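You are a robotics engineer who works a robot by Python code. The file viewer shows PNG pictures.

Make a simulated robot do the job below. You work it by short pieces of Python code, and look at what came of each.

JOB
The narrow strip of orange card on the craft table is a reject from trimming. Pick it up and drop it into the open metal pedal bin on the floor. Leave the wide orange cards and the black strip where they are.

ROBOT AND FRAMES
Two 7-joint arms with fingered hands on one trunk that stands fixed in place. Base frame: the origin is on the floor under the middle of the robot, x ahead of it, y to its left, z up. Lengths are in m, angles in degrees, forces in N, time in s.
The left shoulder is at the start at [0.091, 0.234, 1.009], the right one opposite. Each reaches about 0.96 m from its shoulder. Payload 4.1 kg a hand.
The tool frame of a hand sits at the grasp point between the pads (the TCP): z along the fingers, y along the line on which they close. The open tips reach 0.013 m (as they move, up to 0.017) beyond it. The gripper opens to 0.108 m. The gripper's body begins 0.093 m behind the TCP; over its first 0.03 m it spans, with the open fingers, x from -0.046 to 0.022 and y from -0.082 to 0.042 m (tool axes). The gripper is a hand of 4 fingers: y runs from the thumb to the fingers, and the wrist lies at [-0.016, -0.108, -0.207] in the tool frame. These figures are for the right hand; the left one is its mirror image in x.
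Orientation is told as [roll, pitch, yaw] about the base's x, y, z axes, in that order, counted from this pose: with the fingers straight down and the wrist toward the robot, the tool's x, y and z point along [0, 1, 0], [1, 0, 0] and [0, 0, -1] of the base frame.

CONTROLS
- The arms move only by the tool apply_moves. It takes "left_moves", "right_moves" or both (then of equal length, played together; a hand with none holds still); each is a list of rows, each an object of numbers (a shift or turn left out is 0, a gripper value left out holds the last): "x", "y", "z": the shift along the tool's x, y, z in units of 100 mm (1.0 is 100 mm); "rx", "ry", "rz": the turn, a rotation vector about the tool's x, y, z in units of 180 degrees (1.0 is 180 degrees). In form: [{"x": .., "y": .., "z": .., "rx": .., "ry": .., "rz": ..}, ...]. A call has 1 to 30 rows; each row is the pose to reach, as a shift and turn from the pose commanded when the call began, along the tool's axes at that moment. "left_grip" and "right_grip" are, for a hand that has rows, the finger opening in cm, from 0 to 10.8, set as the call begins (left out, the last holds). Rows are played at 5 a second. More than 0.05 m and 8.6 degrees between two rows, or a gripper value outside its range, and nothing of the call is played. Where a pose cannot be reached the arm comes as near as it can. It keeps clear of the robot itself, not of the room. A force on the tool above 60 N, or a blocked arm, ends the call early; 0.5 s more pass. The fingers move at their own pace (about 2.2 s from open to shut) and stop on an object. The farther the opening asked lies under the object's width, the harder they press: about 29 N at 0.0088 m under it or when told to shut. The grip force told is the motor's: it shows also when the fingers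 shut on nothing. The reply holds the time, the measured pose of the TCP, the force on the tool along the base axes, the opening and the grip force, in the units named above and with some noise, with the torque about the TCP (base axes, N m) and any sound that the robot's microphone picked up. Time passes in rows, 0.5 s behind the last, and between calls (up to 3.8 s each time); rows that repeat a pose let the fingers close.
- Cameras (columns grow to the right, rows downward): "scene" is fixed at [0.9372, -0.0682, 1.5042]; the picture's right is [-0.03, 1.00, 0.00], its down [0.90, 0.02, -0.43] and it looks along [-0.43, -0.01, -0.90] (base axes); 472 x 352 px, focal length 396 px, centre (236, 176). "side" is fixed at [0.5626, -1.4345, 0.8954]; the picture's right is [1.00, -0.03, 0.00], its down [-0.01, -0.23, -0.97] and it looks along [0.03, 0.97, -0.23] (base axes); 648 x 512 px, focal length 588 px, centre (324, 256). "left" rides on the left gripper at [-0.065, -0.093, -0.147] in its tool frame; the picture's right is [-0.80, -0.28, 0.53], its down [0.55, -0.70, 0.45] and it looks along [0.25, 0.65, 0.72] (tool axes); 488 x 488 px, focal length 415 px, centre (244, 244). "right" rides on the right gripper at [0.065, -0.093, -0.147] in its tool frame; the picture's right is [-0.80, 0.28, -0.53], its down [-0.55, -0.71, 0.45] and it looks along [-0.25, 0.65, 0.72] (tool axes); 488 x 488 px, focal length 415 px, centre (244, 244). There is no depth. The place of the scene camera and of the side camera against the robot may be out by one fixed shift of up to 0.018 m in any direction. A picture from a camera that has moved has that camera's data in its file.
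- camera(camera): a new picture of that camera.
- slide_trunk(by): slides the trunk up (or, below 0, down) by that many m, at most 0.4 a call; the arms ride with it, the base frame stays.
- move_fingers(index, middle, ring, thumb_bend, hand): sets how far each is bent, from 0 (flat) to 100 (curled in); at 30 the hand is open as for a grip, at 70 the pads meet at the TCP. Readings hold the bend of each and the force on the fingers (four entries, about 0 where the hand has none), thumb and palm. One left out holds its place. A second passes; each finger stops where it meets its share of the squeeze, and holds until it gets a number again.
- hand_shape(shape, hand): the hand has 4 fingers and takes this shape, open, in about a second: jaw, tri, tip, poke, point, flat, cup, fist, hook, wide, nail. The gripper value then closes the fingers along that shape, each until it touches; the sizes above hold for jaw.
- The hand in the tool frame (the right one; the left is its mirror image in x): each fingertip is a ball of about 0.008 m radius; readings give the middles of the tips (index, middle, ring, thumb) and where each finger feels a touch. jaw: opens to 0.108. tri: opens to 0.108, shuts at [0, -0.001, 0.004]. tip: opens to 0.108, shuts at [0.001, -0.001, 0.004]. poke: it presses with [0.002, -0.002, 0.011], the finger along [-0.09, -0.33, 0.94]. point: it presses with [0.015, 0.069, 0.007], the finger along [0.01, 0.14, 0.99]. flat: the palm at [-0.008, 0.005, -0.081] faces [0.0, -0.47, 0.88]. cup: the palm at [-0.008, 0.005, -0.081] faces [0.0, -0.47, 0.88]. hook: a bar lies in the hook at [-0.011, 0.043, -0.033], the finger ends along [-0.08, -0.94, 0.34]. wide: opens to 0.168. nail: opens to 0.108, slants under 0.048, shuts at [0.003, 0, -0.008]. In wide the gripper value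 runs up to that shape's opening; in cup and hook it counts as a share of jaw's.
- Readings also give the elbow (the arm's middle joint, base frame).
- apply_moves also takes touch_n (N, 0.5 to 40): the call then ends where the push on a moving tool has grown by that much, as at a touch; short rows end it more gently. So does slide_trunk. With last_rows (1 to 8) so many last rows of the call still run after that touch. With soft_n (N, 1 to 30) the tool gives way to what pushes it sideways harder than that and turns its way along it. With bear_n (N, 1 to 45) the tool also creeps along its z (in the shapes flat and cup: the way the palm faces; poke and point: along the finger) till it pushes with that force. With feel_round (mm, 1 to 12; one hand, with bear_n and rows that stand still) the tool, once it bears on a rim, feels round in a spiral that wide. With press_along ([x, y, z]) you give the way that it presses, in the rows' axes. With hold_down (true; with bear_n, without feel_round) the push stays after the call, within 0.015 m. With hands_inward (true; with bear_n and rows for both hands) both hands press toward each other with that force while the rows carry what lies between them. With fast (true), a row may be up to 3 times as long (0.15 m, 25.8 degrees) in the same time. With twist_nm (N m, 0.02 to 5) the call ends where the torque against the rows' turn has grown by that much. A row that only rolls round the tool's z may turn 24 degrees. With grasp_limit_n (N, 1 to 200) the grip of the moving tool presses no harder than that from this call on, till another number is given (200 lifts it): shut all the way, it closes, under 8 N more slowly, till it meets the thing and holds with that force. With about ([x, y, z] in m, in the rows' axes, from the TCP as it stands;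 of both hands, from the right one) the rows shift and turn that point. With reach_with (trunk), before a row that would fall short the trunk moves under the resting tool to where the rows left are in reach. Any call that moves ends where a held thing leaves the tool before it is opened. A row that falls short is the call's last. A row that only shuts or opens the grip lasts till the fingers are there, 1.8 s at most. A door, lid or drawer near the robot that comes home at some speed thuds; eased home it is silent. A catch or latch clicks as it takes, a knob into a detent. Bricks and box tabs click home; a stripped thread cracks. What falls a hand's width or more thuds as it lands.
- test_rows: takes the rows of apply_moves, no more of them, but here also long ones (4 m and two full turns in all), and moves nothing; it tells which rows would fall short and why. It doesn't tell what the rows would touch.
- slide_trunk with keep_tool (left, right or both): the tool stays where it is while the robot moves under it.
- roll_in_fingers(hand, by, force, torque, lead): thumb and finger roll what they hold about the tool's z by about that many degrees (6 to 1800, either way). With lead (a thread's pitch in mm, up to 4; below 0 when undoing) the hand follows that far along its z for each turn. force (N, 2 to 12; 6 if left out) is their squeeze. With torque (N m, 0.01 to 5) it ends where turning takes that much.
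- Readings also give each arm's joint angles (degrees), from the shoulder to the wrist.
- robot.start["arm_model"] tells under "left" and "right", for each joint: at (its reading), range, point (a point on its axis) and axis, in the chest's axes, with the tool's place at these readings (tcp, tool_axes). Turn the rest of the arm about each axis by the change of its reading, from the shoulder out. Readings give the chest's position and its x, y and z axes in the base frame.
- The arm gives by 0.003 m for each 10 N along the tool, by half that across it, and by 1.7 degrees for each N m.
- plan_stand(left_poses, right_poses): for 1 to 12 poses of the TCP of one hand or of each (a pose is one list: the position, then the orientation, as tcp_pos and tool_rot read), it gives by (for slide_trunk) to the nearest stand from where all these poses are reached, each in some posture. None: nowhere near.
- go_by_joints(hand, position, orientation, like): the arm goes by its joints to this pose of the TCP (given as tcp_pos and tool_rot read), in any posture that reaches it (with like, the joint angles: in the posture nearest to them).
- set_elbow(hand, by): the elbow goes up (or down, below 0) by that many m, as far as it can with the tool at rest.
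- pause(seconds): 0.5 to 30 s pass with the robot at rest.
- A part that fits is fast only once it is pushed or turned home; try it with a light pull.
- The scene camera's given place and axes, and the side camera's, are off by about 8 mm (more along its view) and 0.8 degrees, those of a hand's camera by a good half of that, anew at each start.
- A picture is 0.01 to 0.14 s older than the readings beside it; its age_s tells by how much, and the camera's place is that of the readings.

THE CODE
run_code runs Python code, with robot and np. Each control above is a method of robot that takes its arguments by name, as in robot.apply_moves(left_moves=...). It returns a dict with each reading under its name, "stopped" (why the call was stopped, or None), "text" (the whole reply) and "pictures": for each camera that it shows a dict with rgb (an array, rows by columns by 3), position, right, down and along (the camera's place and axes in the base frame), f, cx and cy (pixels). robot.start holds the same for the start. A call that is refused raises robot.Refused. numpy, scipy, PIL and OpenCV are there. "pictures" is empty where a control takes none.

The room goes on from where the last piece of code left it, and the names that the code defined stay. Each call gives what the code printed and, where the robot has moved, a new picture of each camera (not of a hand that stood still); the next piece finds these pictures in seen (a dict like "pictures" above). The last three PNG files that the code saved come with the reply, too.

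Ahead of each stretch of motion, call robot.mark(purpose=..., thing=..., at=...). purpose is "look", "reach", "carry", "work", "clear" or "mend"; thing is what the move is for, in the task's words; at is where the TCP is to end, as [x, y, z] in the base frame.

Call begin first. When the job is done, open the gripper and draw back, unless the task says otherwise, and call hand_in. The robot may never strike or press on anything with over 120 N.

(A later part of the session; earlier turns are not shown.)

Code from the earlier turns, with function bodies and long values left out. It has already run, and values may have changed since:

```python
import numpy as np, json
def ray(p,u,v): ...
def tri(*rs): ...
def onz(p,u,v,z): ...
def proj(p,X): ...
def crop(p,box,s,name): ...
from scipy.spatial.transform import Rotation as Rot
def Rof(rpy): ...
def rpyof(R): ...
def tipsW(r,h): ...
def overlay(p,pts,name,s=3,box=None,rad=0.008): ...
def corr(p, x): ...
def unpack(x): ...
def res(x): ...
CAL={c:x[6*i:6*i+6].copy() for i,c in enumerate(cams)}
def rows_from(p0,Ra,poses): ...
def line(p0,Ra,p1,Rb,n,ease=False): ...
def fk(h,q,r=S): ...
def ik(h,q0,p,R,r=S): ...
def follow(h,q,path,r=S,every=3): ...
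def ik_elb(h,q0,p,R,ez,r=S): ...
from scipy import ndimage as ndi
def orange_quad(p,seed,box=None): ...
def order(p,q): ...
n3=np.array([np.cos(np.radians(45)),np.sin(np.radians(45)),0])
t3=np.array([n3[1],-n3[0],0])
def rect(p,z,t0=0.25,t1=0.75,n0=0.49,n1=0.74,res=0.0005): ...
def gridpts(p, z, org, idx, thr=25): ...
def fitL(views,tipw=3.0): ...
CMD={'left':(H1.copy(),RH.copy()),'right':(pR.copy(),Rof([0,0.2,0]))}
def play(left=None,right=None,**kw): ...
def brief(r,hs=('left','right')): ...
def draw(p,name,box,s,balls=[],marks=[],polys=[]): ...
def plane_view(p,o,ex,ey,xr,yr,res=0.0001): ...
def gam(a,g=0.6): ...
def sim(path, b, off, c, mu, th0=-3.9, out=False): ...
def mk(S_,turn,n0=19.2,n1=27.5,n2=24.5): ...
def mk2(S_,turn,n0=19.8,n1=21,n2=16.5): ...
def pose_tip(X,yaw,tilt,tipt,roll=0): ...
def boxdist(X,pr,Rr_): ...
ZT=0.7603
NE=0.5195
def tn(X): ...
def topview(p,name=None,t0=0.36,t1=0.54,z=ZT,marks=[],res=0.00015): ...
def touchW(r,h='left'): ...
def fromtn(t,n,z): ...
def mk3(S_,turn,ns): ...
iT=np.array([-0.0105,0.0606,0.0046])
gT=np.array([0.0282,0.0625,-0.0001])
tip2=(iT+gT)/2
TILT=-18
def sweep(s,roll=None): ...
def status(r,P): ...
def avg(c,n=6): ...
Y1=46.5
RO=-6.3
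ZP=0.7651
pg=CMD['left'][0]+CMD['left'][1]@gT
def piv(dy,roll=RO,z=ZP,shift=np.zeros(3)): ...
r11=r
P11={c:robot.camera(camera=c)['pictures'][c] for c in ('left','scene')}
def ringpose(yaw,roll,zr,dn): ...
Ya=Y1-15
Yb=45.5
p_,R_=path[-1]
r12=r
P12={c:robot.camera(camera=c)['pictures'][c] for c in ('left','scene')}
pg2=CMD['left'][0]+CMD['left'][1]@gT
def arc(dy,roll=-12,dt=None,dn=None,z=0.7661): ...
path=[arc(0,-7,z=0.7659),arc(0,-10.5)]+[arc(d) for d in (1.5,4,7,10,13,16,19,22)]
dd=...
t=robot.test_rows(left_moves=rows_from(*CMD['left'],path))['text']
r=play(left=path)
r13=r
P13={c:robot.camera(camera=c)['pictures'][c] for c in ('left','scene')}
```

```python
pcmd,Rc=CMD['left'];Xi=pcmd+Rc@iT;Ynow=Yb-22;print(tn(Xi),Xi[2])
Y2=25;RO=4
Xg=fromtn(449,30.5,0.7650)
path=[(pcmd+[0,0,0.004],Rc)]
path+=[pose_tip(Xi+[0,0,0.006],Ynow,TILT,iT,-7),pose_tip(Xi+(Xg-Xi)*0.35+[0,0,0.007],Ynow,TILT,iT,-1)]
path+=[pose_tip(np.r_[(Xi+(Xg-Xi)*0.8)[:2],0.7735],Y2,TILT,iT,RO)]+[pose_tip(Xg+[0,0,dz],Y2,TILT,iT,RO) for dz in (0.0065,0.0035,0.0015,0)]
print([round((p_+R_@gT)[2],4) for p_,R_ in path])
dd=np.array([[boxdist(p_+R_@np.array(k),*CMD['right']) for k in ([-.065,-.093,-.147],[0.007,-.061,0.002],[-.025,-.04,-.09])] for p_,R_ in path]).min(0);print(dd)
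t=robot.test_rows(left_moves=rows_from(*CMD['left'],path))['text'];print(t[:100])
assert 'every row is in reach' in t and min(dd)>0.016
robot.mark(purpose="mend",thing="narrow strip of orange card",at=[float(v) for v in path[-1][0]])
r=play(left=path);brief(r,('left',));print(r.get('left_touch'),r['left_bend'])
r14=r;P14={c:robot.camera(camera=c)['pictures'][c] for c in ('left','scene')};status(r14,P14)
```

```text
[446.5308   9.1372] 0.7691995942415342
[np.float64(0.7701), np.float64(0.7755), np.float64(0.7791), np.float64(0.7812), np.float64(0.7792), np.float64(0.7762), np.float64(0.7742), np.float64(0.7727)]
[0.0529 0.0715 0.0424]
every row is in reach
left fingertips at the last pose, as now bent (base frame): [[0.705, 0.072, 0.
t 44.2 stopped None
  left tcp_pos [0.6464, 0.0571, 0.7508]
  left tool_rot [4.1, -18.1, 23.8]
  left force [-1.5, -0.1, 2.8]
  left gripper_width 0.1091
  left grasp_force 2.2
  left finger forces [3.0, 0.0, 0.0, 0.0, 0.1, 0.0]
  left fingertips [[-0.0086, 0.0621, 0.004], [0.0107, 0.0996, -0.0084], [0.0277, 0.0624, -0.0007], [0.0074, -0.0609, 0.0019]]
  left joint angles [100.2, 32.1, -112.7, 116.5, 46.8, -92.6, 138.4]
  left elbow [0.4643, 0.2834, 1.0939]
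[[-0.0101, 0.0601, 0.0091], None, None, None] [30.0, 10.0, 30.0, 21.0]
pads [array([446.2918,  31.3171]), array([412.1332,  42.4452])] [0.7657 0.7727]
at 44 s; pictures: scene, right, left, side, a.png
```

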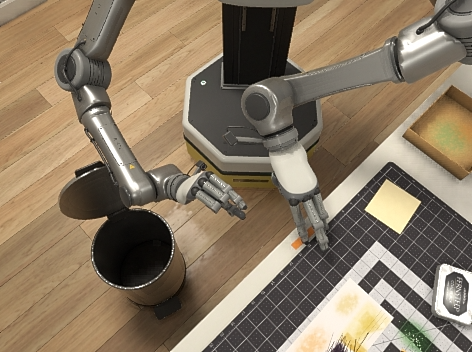

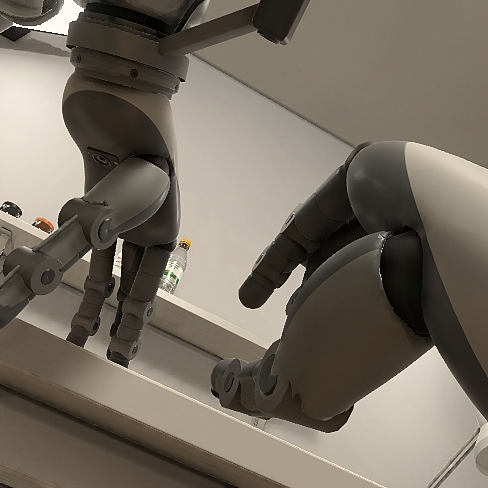

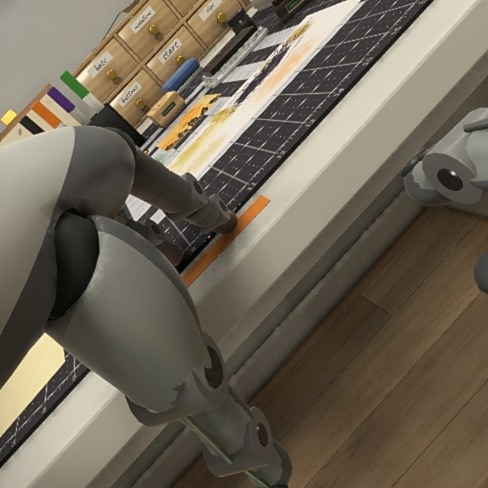

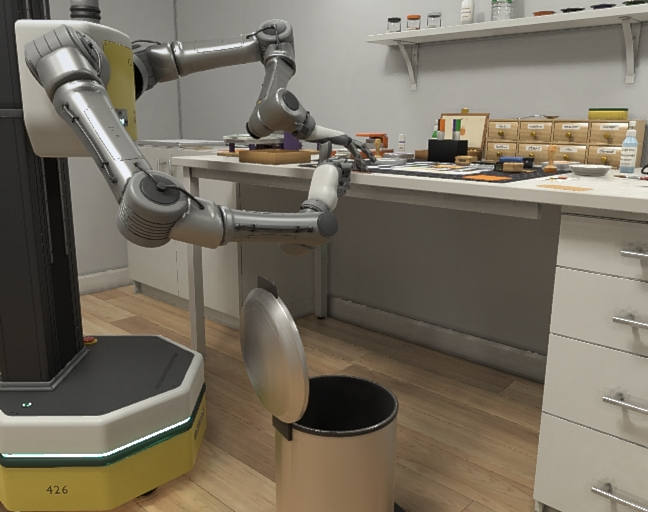

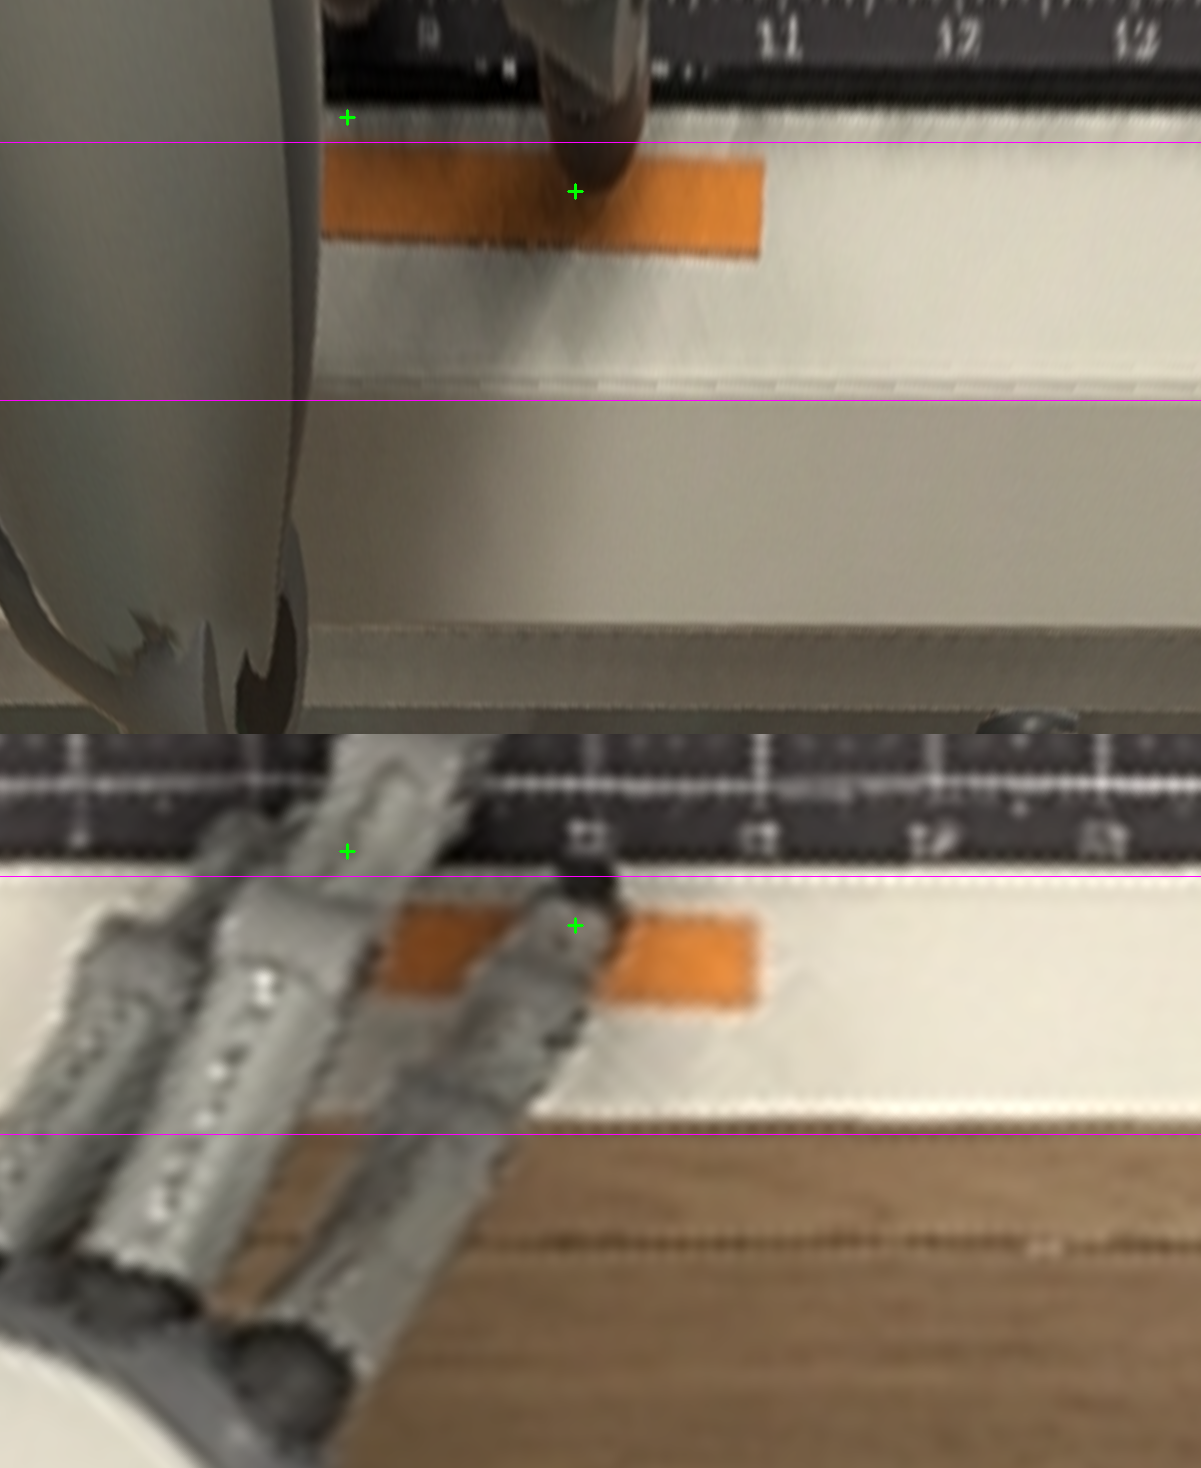

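```python
Xg=fromtn(449,30.5,0.7655);RAD=62.;th0=np.radians(2.3)
cen=np.array([449-RAD*np.cos(th0),30.5+RAD*np.sin(th0)])
def arc2(d,z=0.7655):
    a=th0+np.radians(d);return pose_tip(fromtn(cen[0]+RAD*np.cos(a),cen[1]-RAD*np.sin(a),z),Y2-d,TILT,iT,RO)
path=[arc2(d) for d in (1.2,3.2,5.6,8,10.4,12.6,14)]
robot.mark(purpose="work",thing="narrow strip of orange card",at=[float(v) for v in arc2(25)[0]])
r=play(left=path);brief(r,('left',));print(r.get('left_touch'),r['left_bend'])
r15=r;P15={c:robot.camera(camera=c)['pictures'][c] for c in ('left','scene')};status(r15,P15)
```

```text
t 45.9 stopped None
  left tcp_pos [0.6326, 0.0623, 0.7503]
  left tool_rot [4.5, -18.3, 9.8]
  left force [-0.2, 0.1, 1.9]
  left gripper_width 0.1096
  left grasp_force 0.7
  left finger forces [2.0, 0.1, 0.0, 0.0, 0.0, 0.0]
  left fingertips [[-0.0088, 0.0616, 0.0026], [0.0107, 0.0996, -0.0084], [0.0277, 0.0624, -0.0007], [0.0074, -0.0609, 0.0019]]
  left joint angles [100.7, 37.9, -117.2, 123.4, 34.0, -85.0, 133.5]
  left elbow [0.4586, 0.3222, 1.0999]
[[-0.0097, 0.0611, 0.0091], None, None, None] [29.0, 10.0, 30.0, 21.0]
pads [array([444.5715,  15.5617]), array([414.3733,  35.4292])] [0.7665 0.7726]
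at 46 s; pictures: scene, right, left, side, a.png
```

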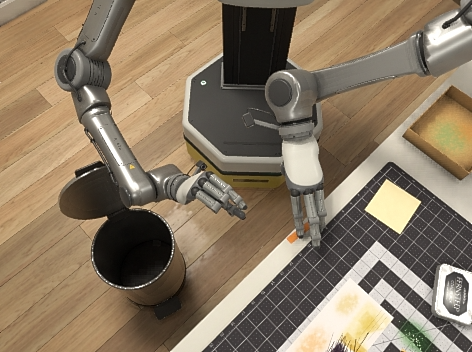

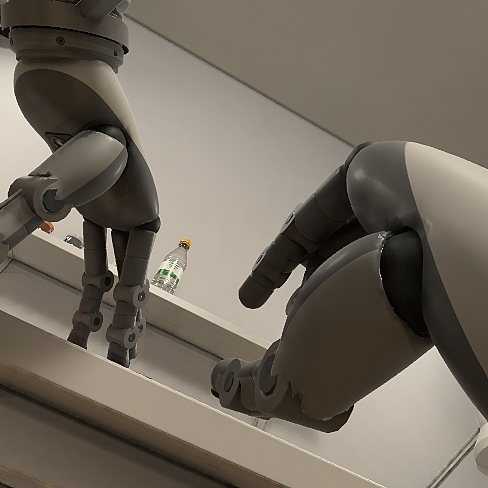

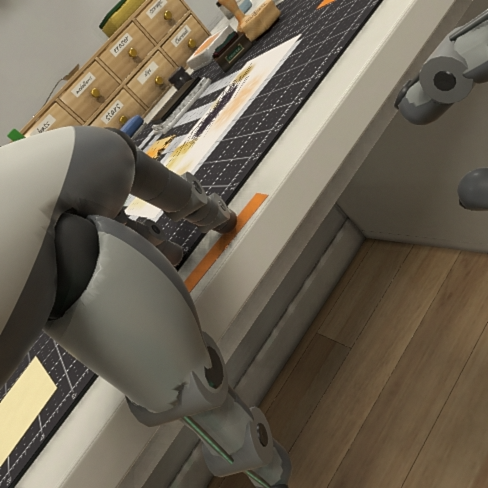

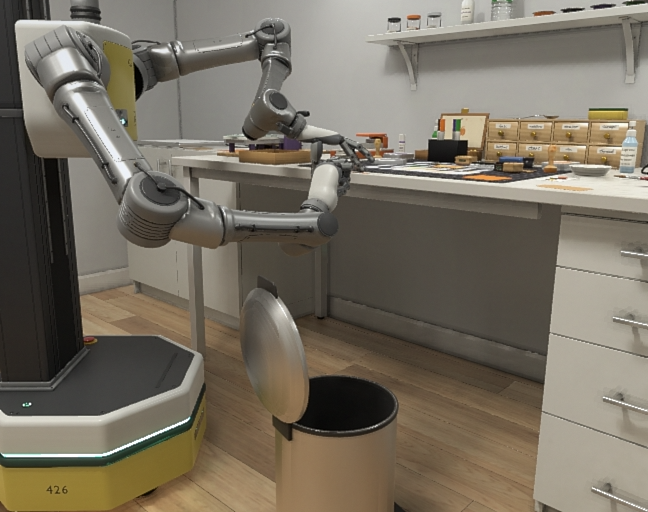

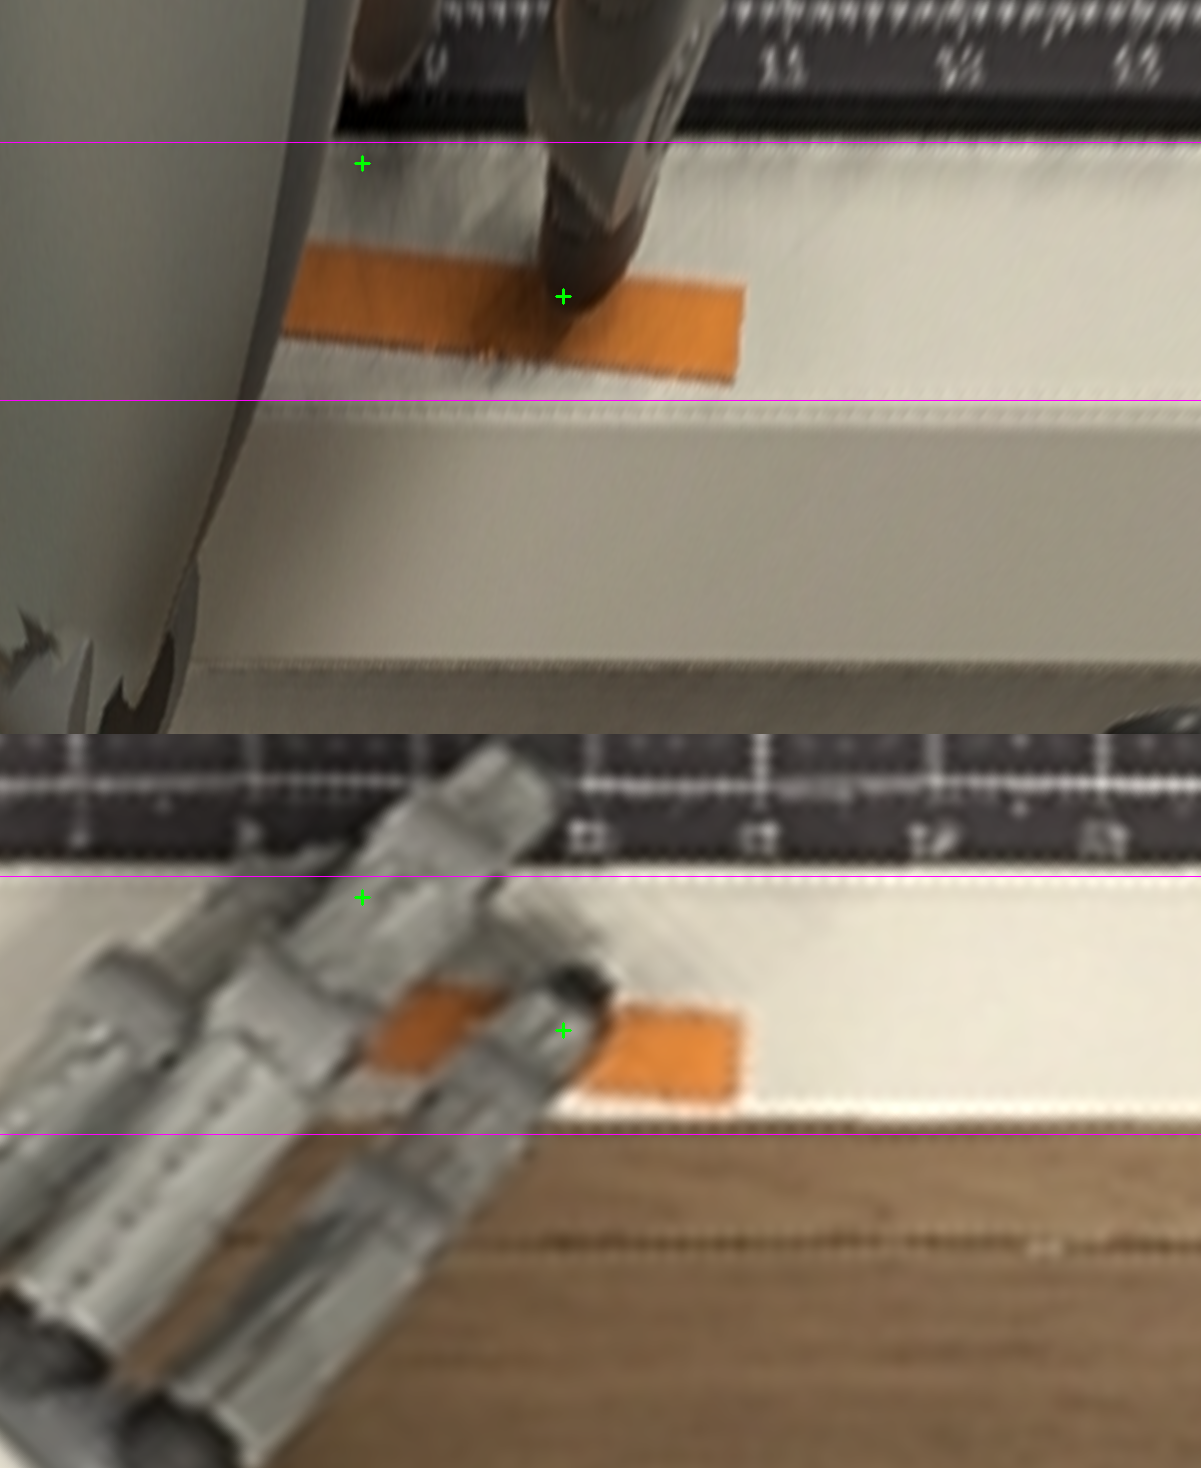

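```python
pcmd,Rc=CMD['left'];Xi=pcmd+Rc@iT;Ynow=Y2-14;print(tn(Xi),Xi[2],tn(tipsW(r15,'left')[0]))
off=tn(Xi)-tn(tipsW(r15,'left')[0])
path=[pose_tip(Xi+n3*d/1000,Ynow,TILT,iT,4) for d in (2,5.5,9,12,14)]
Xa=Xi+n3*0.014;Y3=43.3;RO=-3.5
Xg=fromtn(446.5,28.5,0.7634)
path+=[pose_tip(Xa+[0,0,0.004],Ynow,TILT,iT,4)]
for s in (0.2,0.45,0.7,0.92):
    X=Xa+(Xg-Xa)*s;X[2]=0.7715;path.append(pose_tip(X,Ynow+(Y3-Ynow)*s,TILT,iT,4+(RO-4)*s*s))
path+=[pose_tip(Xg+[0,0,dz],Y3,TILT,iT,RO) for dz in (0.0065,0.0035,0.0013,0)]
print([round((p_+R_@gT)[2],4) for p_,R_ in path]);p_,R_=path[-1];print(tn(p_+R_@iT),tn(p_+R_@gT))
dd=np.array([[boxdist(p_+R_@np.array(k),*CMD['right']) for k in ([-.065,-.093,-.147],[0.007,-.061,0.002],[-.025,-.04,-.09])] for p_,R_ in path]).min(0);print(dd)
t=robot.test_rows(left_moves=rows_from(*CMD['left'],path))['text'];print(t[:100])
assert 'every row is in reach' in t and min(dd)>0.013
robot.mark(purpose="mend",thing="narrow strip of orange card",at=[float(v) for v in path[-1][0]])
r=play(left=path);brief(r,('left',));print(r.get('left_touch'),r['left_bend'])
r16=r;P16={c:robot.camera(camera=c)['pictures'][c] for c in ('left','scene')};status(r16,P16)
```

```text
[446.5579  15.5868] 0.7655 [444.5715  15.5617]
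[np.float64(0.7732), np.float64(0.7732), np.float64(0.7732), np.float64(0.7732), np.float64(0.7732), np.float64(0.7772), np.float64(0.779), np.float64(0.7782), np.float64(0.7768), np.float64(0.775), np.float64(0.7726), np.float64(0.7696), np.float64(0.7674), np.float64(0.7661)]
[446.5  28.5] [407.5911  30.0096]
[0.0413 0.0388 0.013 ]
every row is in reach
left fingertips at the last pose, as now bent (base frame): [[0.702, 0.074, 0.
t 48.9 stopped None
  left tcp_pos [0.6525, 0.0392, 0.7496]
  left tool_rot [-3.6, -18.4, 44.5]
  left force [-1.3, -0.9, 3.3]
  left gripper_width 0.1089
  left grasp_force 1.5
  left finger forces [3.5, 0.0, 0.4, 0.0, 0.0, 0.0]
  left fingertips [[-0.0097, 0.0621, 0.0044], [0.0107, 0.0996, -0.0084], [0.0277, 0.0624, -0.0007], [0.0074, -0.0609, 0.0019]]
  left joint angles [98.3, 25.9, -107.1, 108.5, 57.5, -101.7, 151.9]
  left elbow [0.4707, 0.2442, 1.069]
[[-0.0086, 0.0602, 0.0095], None, [0.0284, 0.0599, 0.0071], None] [30.0, 10.0, 30.0, 21.0]
pads [array([444.15  ,  29.6356]), array([406.4999,  29.3835])] [0.7656 0.7683]
at 49 s; pictures: scene, right, left, side, a.png
```

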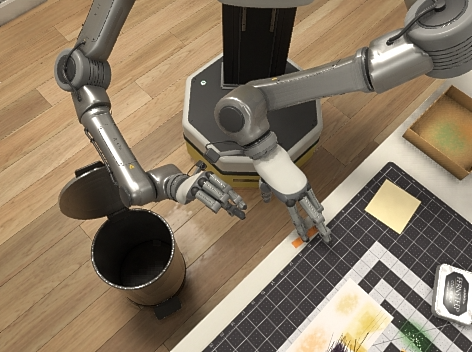

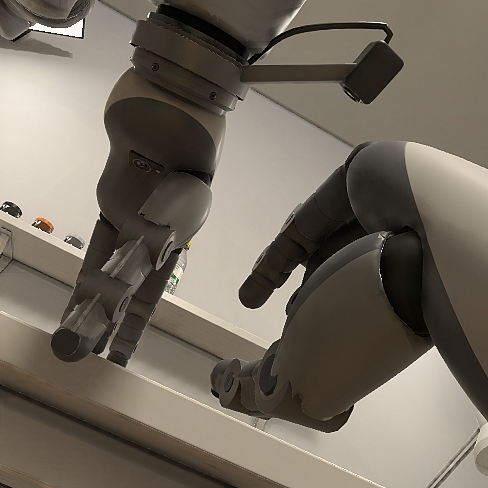

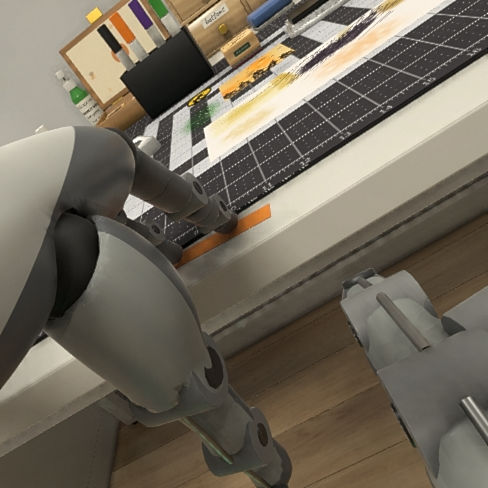

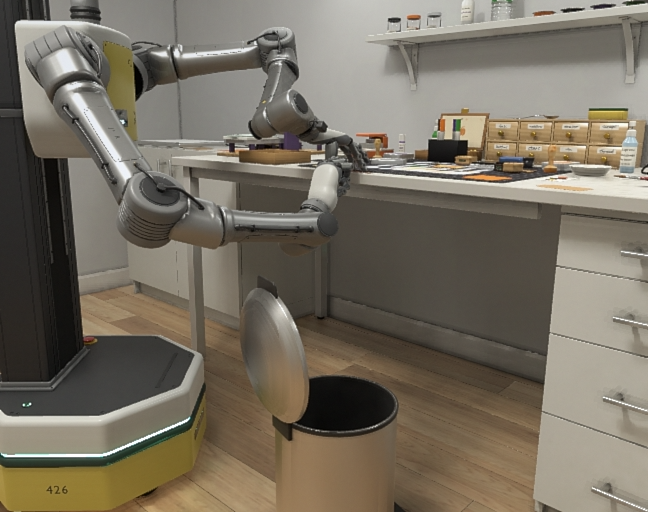

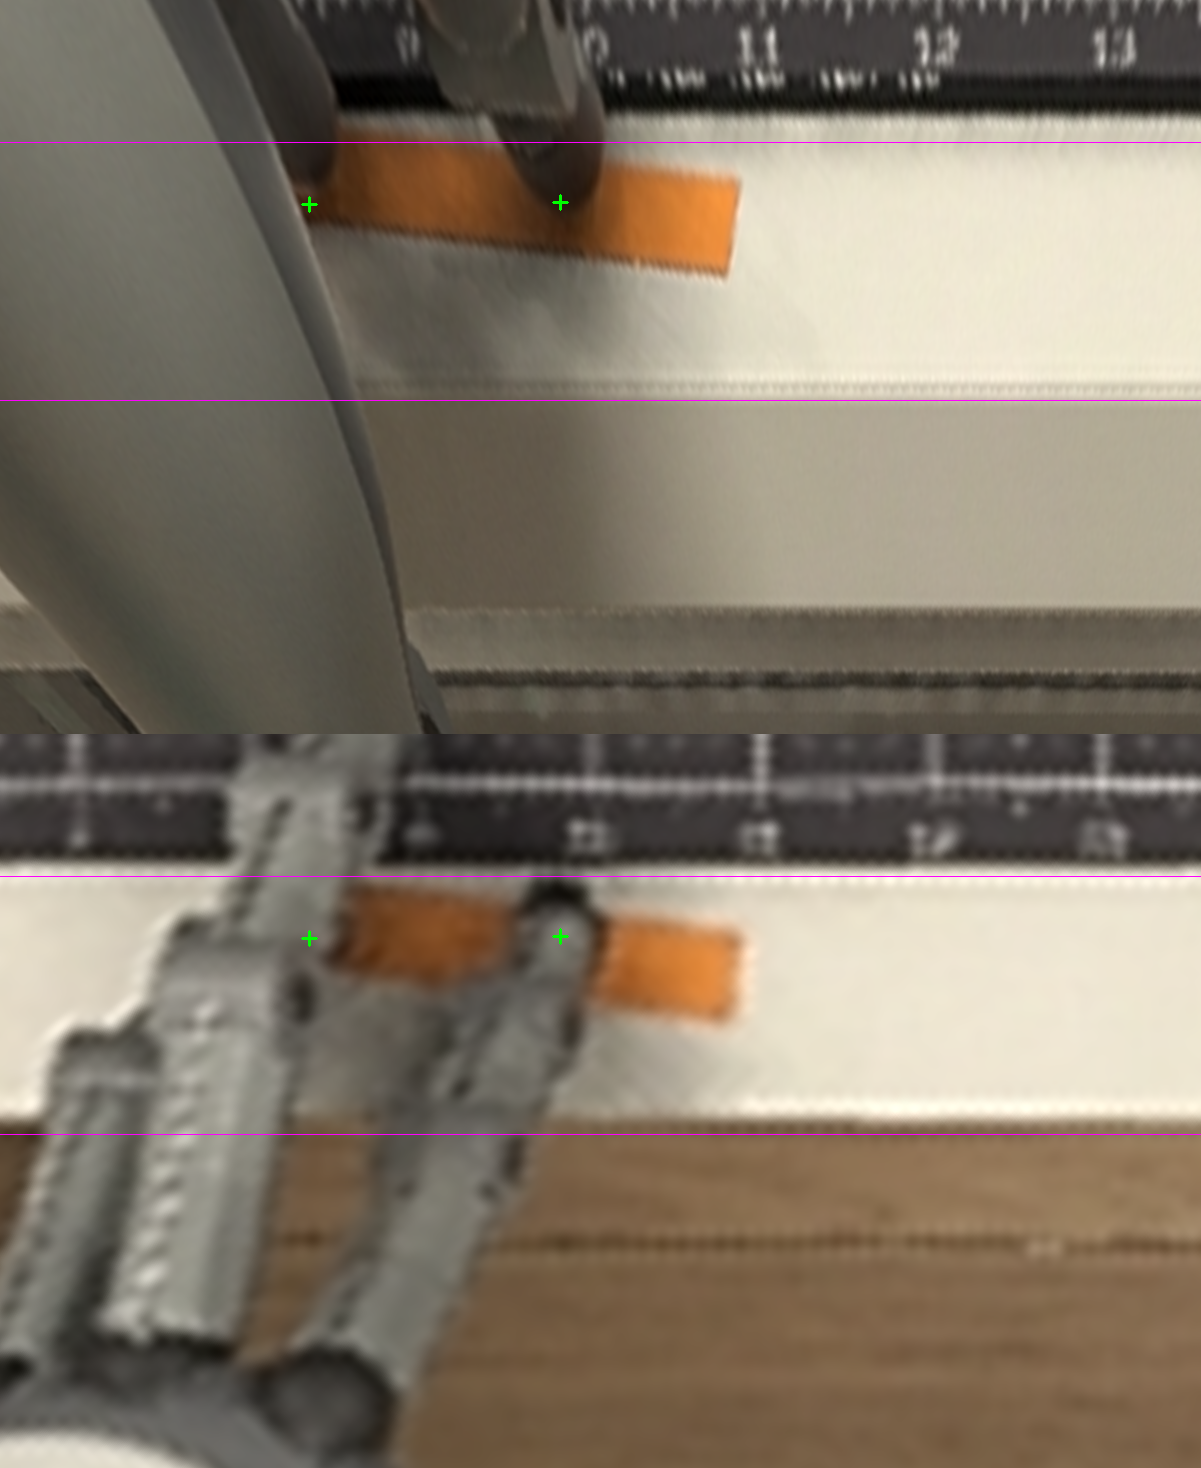

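```python
p0_,R0_=CMD['left'];Xi=p0_+R0_@iT;Xr=p0_+R0_@gT
cenW=Xr+(Xr-Xi)*(7/39);cenW[2]=0
def arc3(d,roll=-3.9):
    Rz=Rot.from_euler('z',-d,degrees=True).as_matrix();X=cenW+Rz@(Xi-cenW);return pose_tip(X,Y3-d,TILT,iT,roll)
path=[arc3(d) for d in (1.2,3.5,6.2,9,11.8,14.3,16)]
print([np.round(tn(p_+R_@iT),1) for p_,R_ in path[-1:]],tn(arc3(30)[0]+arc3(30)[1]@iT))
robot.mark(purpose="work",thing="narrow strip of orange card",at=[float(v) for v in arc3(32)[0]])
r=play(left=path);brief(r,('left',));print(r.get('left_touch'),r['left_bend'])
r17=r;P17={c:robot.camera(camera=c)['pictures'][c] for c in ('left','scene')};status(r17,P17)
```

```text
[array([444.2,  15.9])] [439.4613   5.7923]
t 50.7 stopped None
  left tcp_pos [0.6361, 0.0475, 0.7495]
  left tool_rot [-4.2, -18.2, 28.6]
  left force [1.2, -0.4, 3.6]
  left gripper_width 0.1102
  left grasp_force 1.7
  left finger forces [3.0, 0.1, 0.0, 0.1, 0.1, 0.0]
  left fingertips [[-0.0098, 0.0635, 0.0035], [0.0107, 0.0996, -0.0084], [0.0269, 0.0624, -0.002], [0.0074, -0.0609, 0.0019]]
  left joint angles [99.0, 32.9, -112.0, 119.6, 43.6, -93.7, 147.4]
  left elbow [0.4656, 0.2914, 1.0836]
[[-0.0101, 0.0609, 0.0091], None, None, None] [29.0, 10.0, 30.0, 21.0]
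pads [array([443.1013,  19.746 ]), array([407.0608,  28.3533])] [0.7667 0.769 ]
at 51 s; pictures: scene, right, left, side, a.png
```

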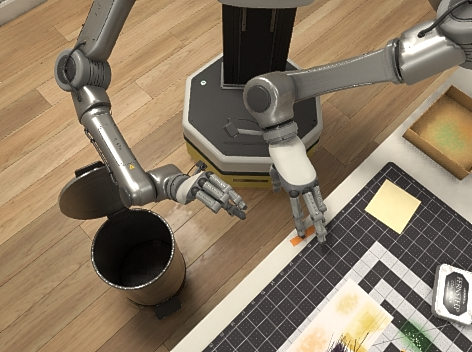

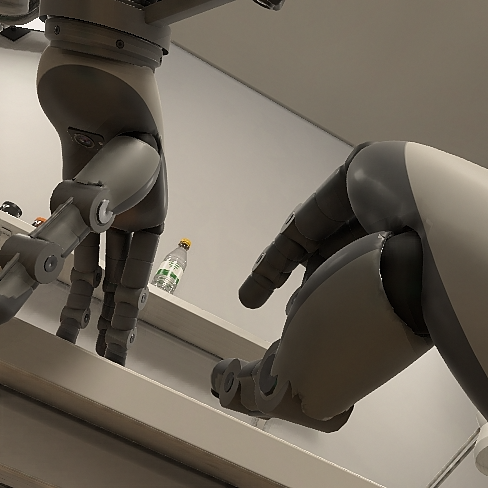

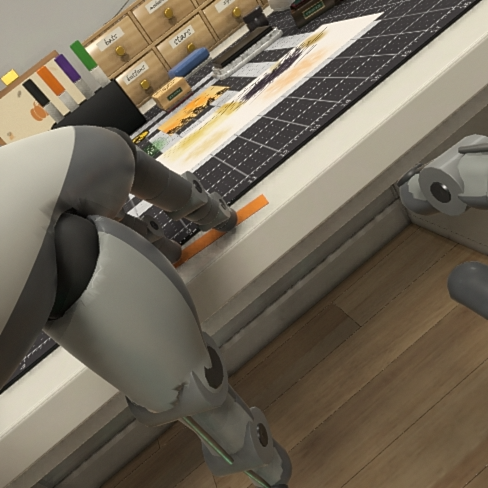

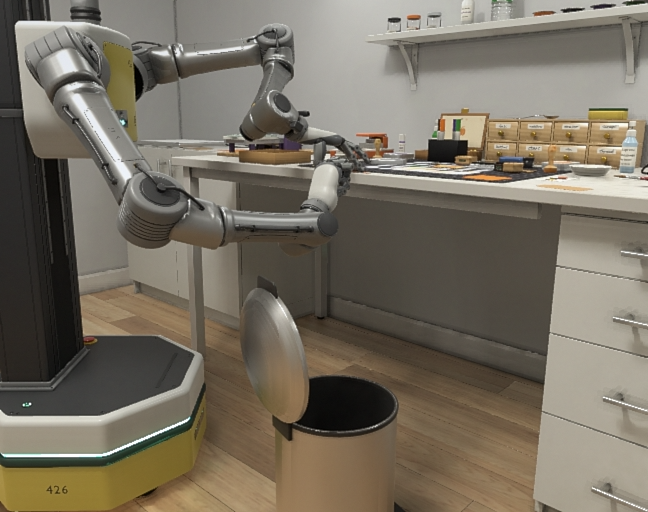

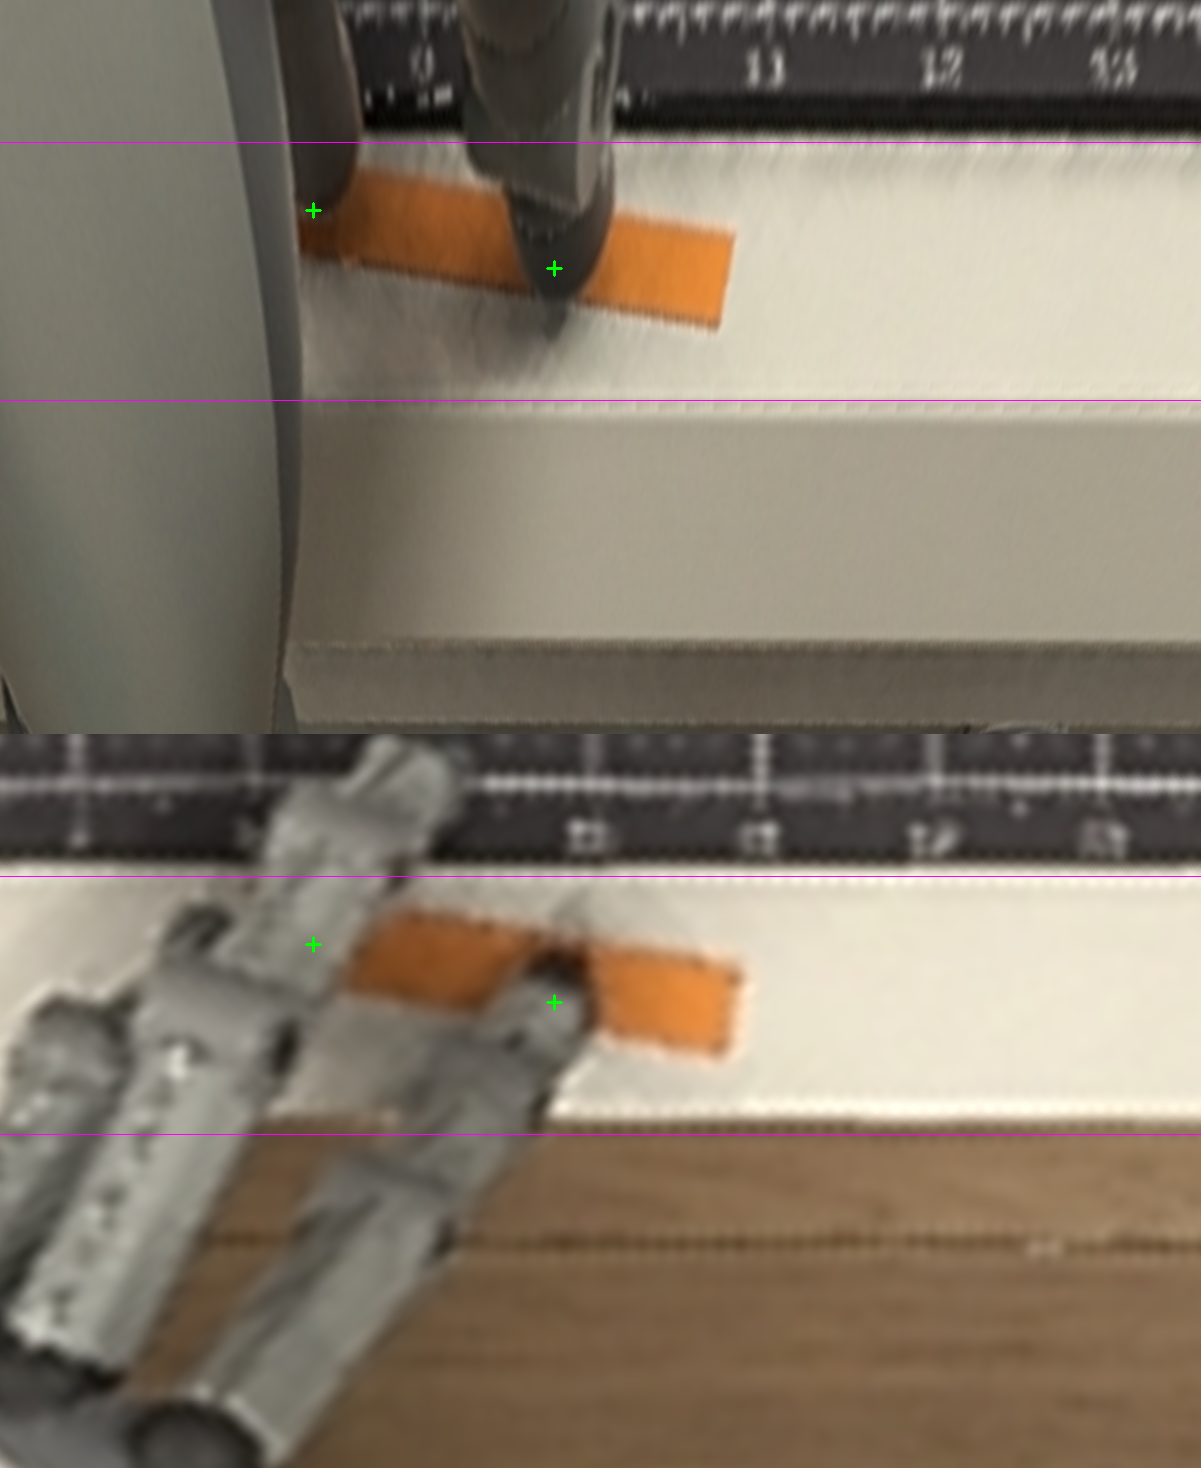

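```python
# strip pose from the scene picture
def strip_fit(p,t0=0.38,t1=0.50,z=ZT,res=0.0002):
    im=rect(p,z,t0,t1,NE-0.04,NE+0.05,res).astype(float);sc=(im[...,0]-im[...,2])/(im.sum(2)+1)*3
    m=sc>0.62;lab,k=ndi.label(m);keep=np.zeros_like(m)
    for i in range(1,k+1):
        if (lab==i).sum()>400: keep|=lab==i
    out=[]
    for c in range(0,m.shape[1],25):
        ys=np.nonzero(keep[:,c])[0]
        if len(ys)>10: out.append((round((t0+c*res)*1000),round(50-ys.min()*res*1000,1),round(50-ys.max()*res*1000,1)))
    return out
print(strip_fit(corr(P17['scene'],CAL['scene'])))
pcmd,Rc=CMD['left'];Xi=pcmd+Rc@iT;Ynow=Y3-16
Y4=25;RO=4
Xg=fromtn(409.5,31.5,0.7652)
path=[(pcmd+[0,0,0.004],Rc),(pcmd+[0,0,0.0085],Rc)]
for s in (0.25,0.55,0.85):
    X=Xi+(Xg-Xi)*s;X[2]=0.7735;path.append(pose_tip(X,Ynow+(Y4-Ynow)*s,TILT,iT,-3.9+(RO+3.9)*min(1,s*1.6)))
path+=[pose_tip(Xg+[0,0,dz],Y4,TILT,iT,RO) for dz in (0.007,0.0037,0.0015,0)]
print([round((p_+R_@gT)[2],4) for p_,R_ in path])
robot.mark(purpose="mend",thing="narrow strip of orange card",at=[float(v) for v in path[-1][0]])
r=play(left=path);brief(r,('left',));print(r.get('left_touch'),r['left_bend'])
r18=r;P18={c:robot.camera(camera=c)['pictures'][c] for c in ('left','scene')};status(r18,P18)
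print(strip_fit(corr(P18['scene'],CAL['scene'])))
```

```text
[(415, np.float64(29.0), np.float64(21.2)), (420, np.float64(32.8), np.float64(20.2)), (425, np.float64(32.8), np.float64(19.2)), (430, np.float64(31.8), np.float64(18.6)), (435, np.float64(30.8), np.float64(22.0)), (440, np.float64(30.2), np.float64(24.4)), (445, np.float64(28.2), np.float64(-17.4)), (450, np.float64(28.0), np.float64(-17.0)), (455, np.float64(27.6), np.float64(-16.4)), (460, np.float64(26.8), np.float64(-16.8)), (465, np.float64(26.2), np.float64(12.8)), (470, np.float64(24.0), np.float64(20.6))]
[np.float64(0.7698), np.float64(0.7743), np.float64(0.7781), np.float64(0.7806), np.float64(0.7812), np.float64(0.7799), np.float64(0.7766), np.float64(0.7744), np.float64(0.7729)]
t 52.8 stopped None
  left tcp_pos [0.6211, 0.0861, 0.7514]
  left tool_rot [4.1, -18.0, 24.1]
  left force [-0.2, 0.1, 2.6]
  left gripper_width 0.1081
  left grasp_force 1.1
  left finger forces [2.3, 0.1, 0.0, 0.1, 0.1, 0.1]
  left fingertips [[-0.0106, 0.0608, 0.0041], [0.0107, 0.0996, -0.0084], [0.0278, 0.0614, 0.0003], [0.0074, -0.0609, 0.0019]]
  left joint angles [100.8, 36.3, -114.5, 123.9, 45.4, -94.1, 141.5]
  left elbow [0.4579, 0.31, 1.1043]
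[[-0.0097, 0.0593, 0.0104], None, None, None] [30.0, 10.0, 30.0, 21.0]
pads [array([409.068 ,  32.3178]), array([373.0232,  44.5308])] [0.7656 0.772 ]
[(395, np.float64(-14.8), np.float64(-16.8)), (410, np.float64(28.6), np.float64(-16.2)), (415, np.float64(32.6), np.float64(-16.4)), (420, np.float64(32.4), np.float64(-16.6)), (425, np.float64(31.2), np.float64(-15.6)), (430, np.float64(30.0), np.float64(17.0)), (435, np.float64(29.2), np.float64(-17.0)), (440, np.float64(28.0), np.float64(-17.2)), (445, np.float64(26.8), np.float64(-17.2)), (450, np.float64(26.2), np.float64(13.2)), (455, np.float64(25.0), np.float64(12.0)), (460, np.float64(24.0), np.float64(10.8)), (465, np.float64(23.2), np.float64(10.2))]
at 53 s; pictures: scene, right, left, side, a.png
```

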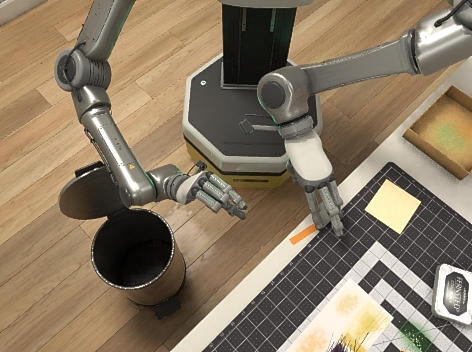

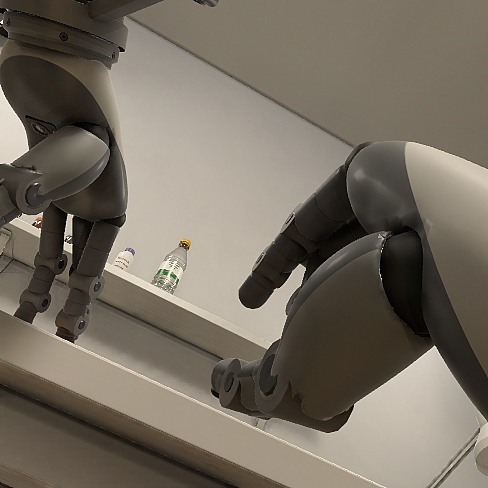

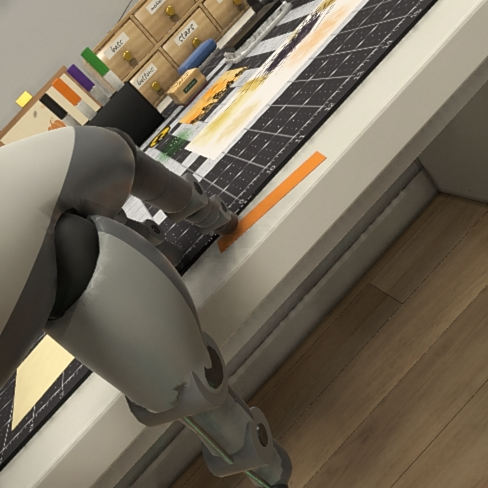

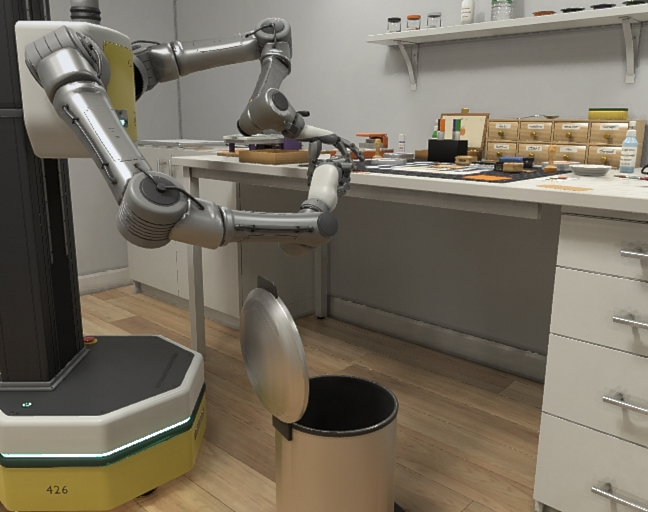

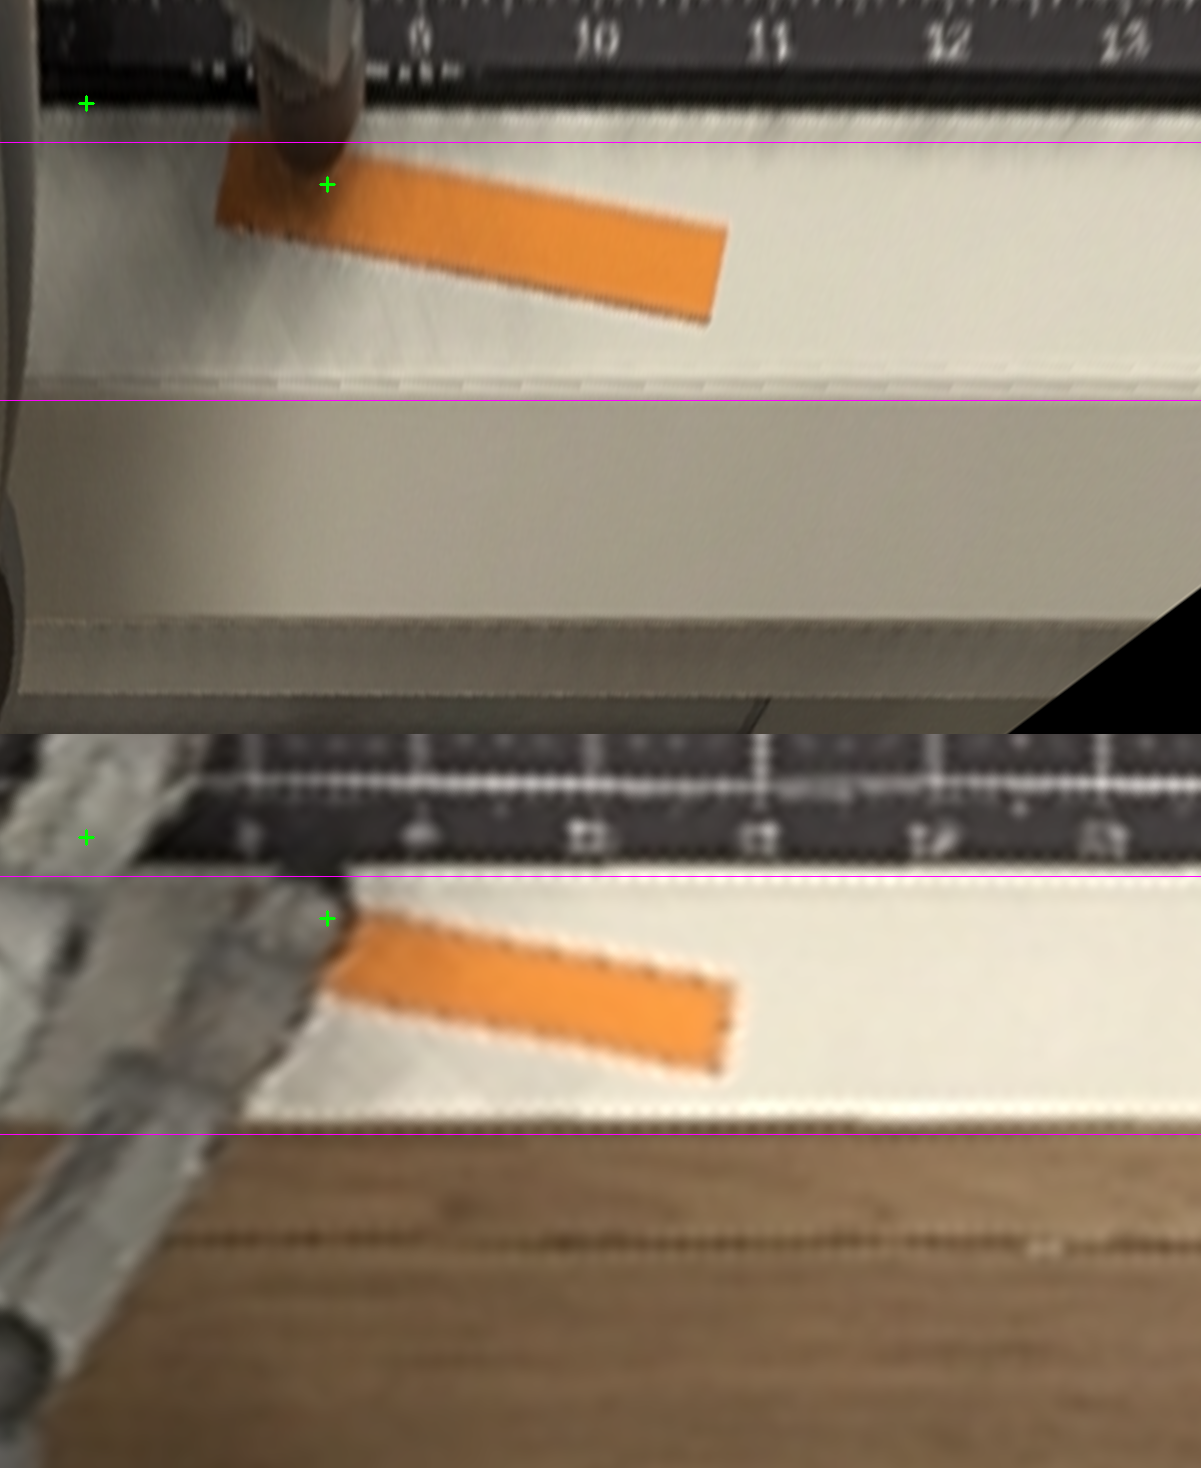

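```python
def drag(dn,dy,z=0.7652): return pose_tip(fromtn(409.5,31.5-dn,z),Y4-dy,TILT,iT,RO)
path=[drag(16*s,22*s) for s in (0.07,0.2,0.35,0.5,0.65,0.8,0.93,1)]
robot.mark(purpose="work",thing="narrow strip of orange card",at=[float(v) for v in drag(27,33)[0]])
r=play(left=path);brief(r,('left',));print(r.get('left_touch'),r['left_bend'])
r19=r;P19={c:robot.camera(camera=c)['pictures'][c] for c in ('left','scene')};status(r19,P19)
```

```text
t 54.9 stopped None
  left tcp_pos [0.6072, 0.0979, 0.7508]
  left tool_rot [4.0, -17.9, 1.8]
  left force [0.8, -0.3, 2.2]
  left gripper_width 0.1096
  left grasp_force 1.2
  left finger forces [2.0, 0.1, 0.0, 0.0, 0.1, 0.0]
  left fingertips [[-0.01, 0.0618, 0.0041], [0.0107, 0.0996, -0.0084], [0.0275, 0.0619, 0.0], [0.0074, -0.0609, 0.0019]]
  left joint angles [100.6, 46.1, -122.6, 130.9, 22.3, -79.6, 131.5]
  left elbow [0.4365, 0.3692, 1.1144]
[[-0.0101, 0.0601, 0.0091], None, None, None] [29.0, 10.0, 30.0, 21.0]
pads [array([408.4574,  16.3902]), array([380.0504,  40.3693])] [0.7652 0.7717]
at 55 s; pictures: scene, right, left, side, a.png
```

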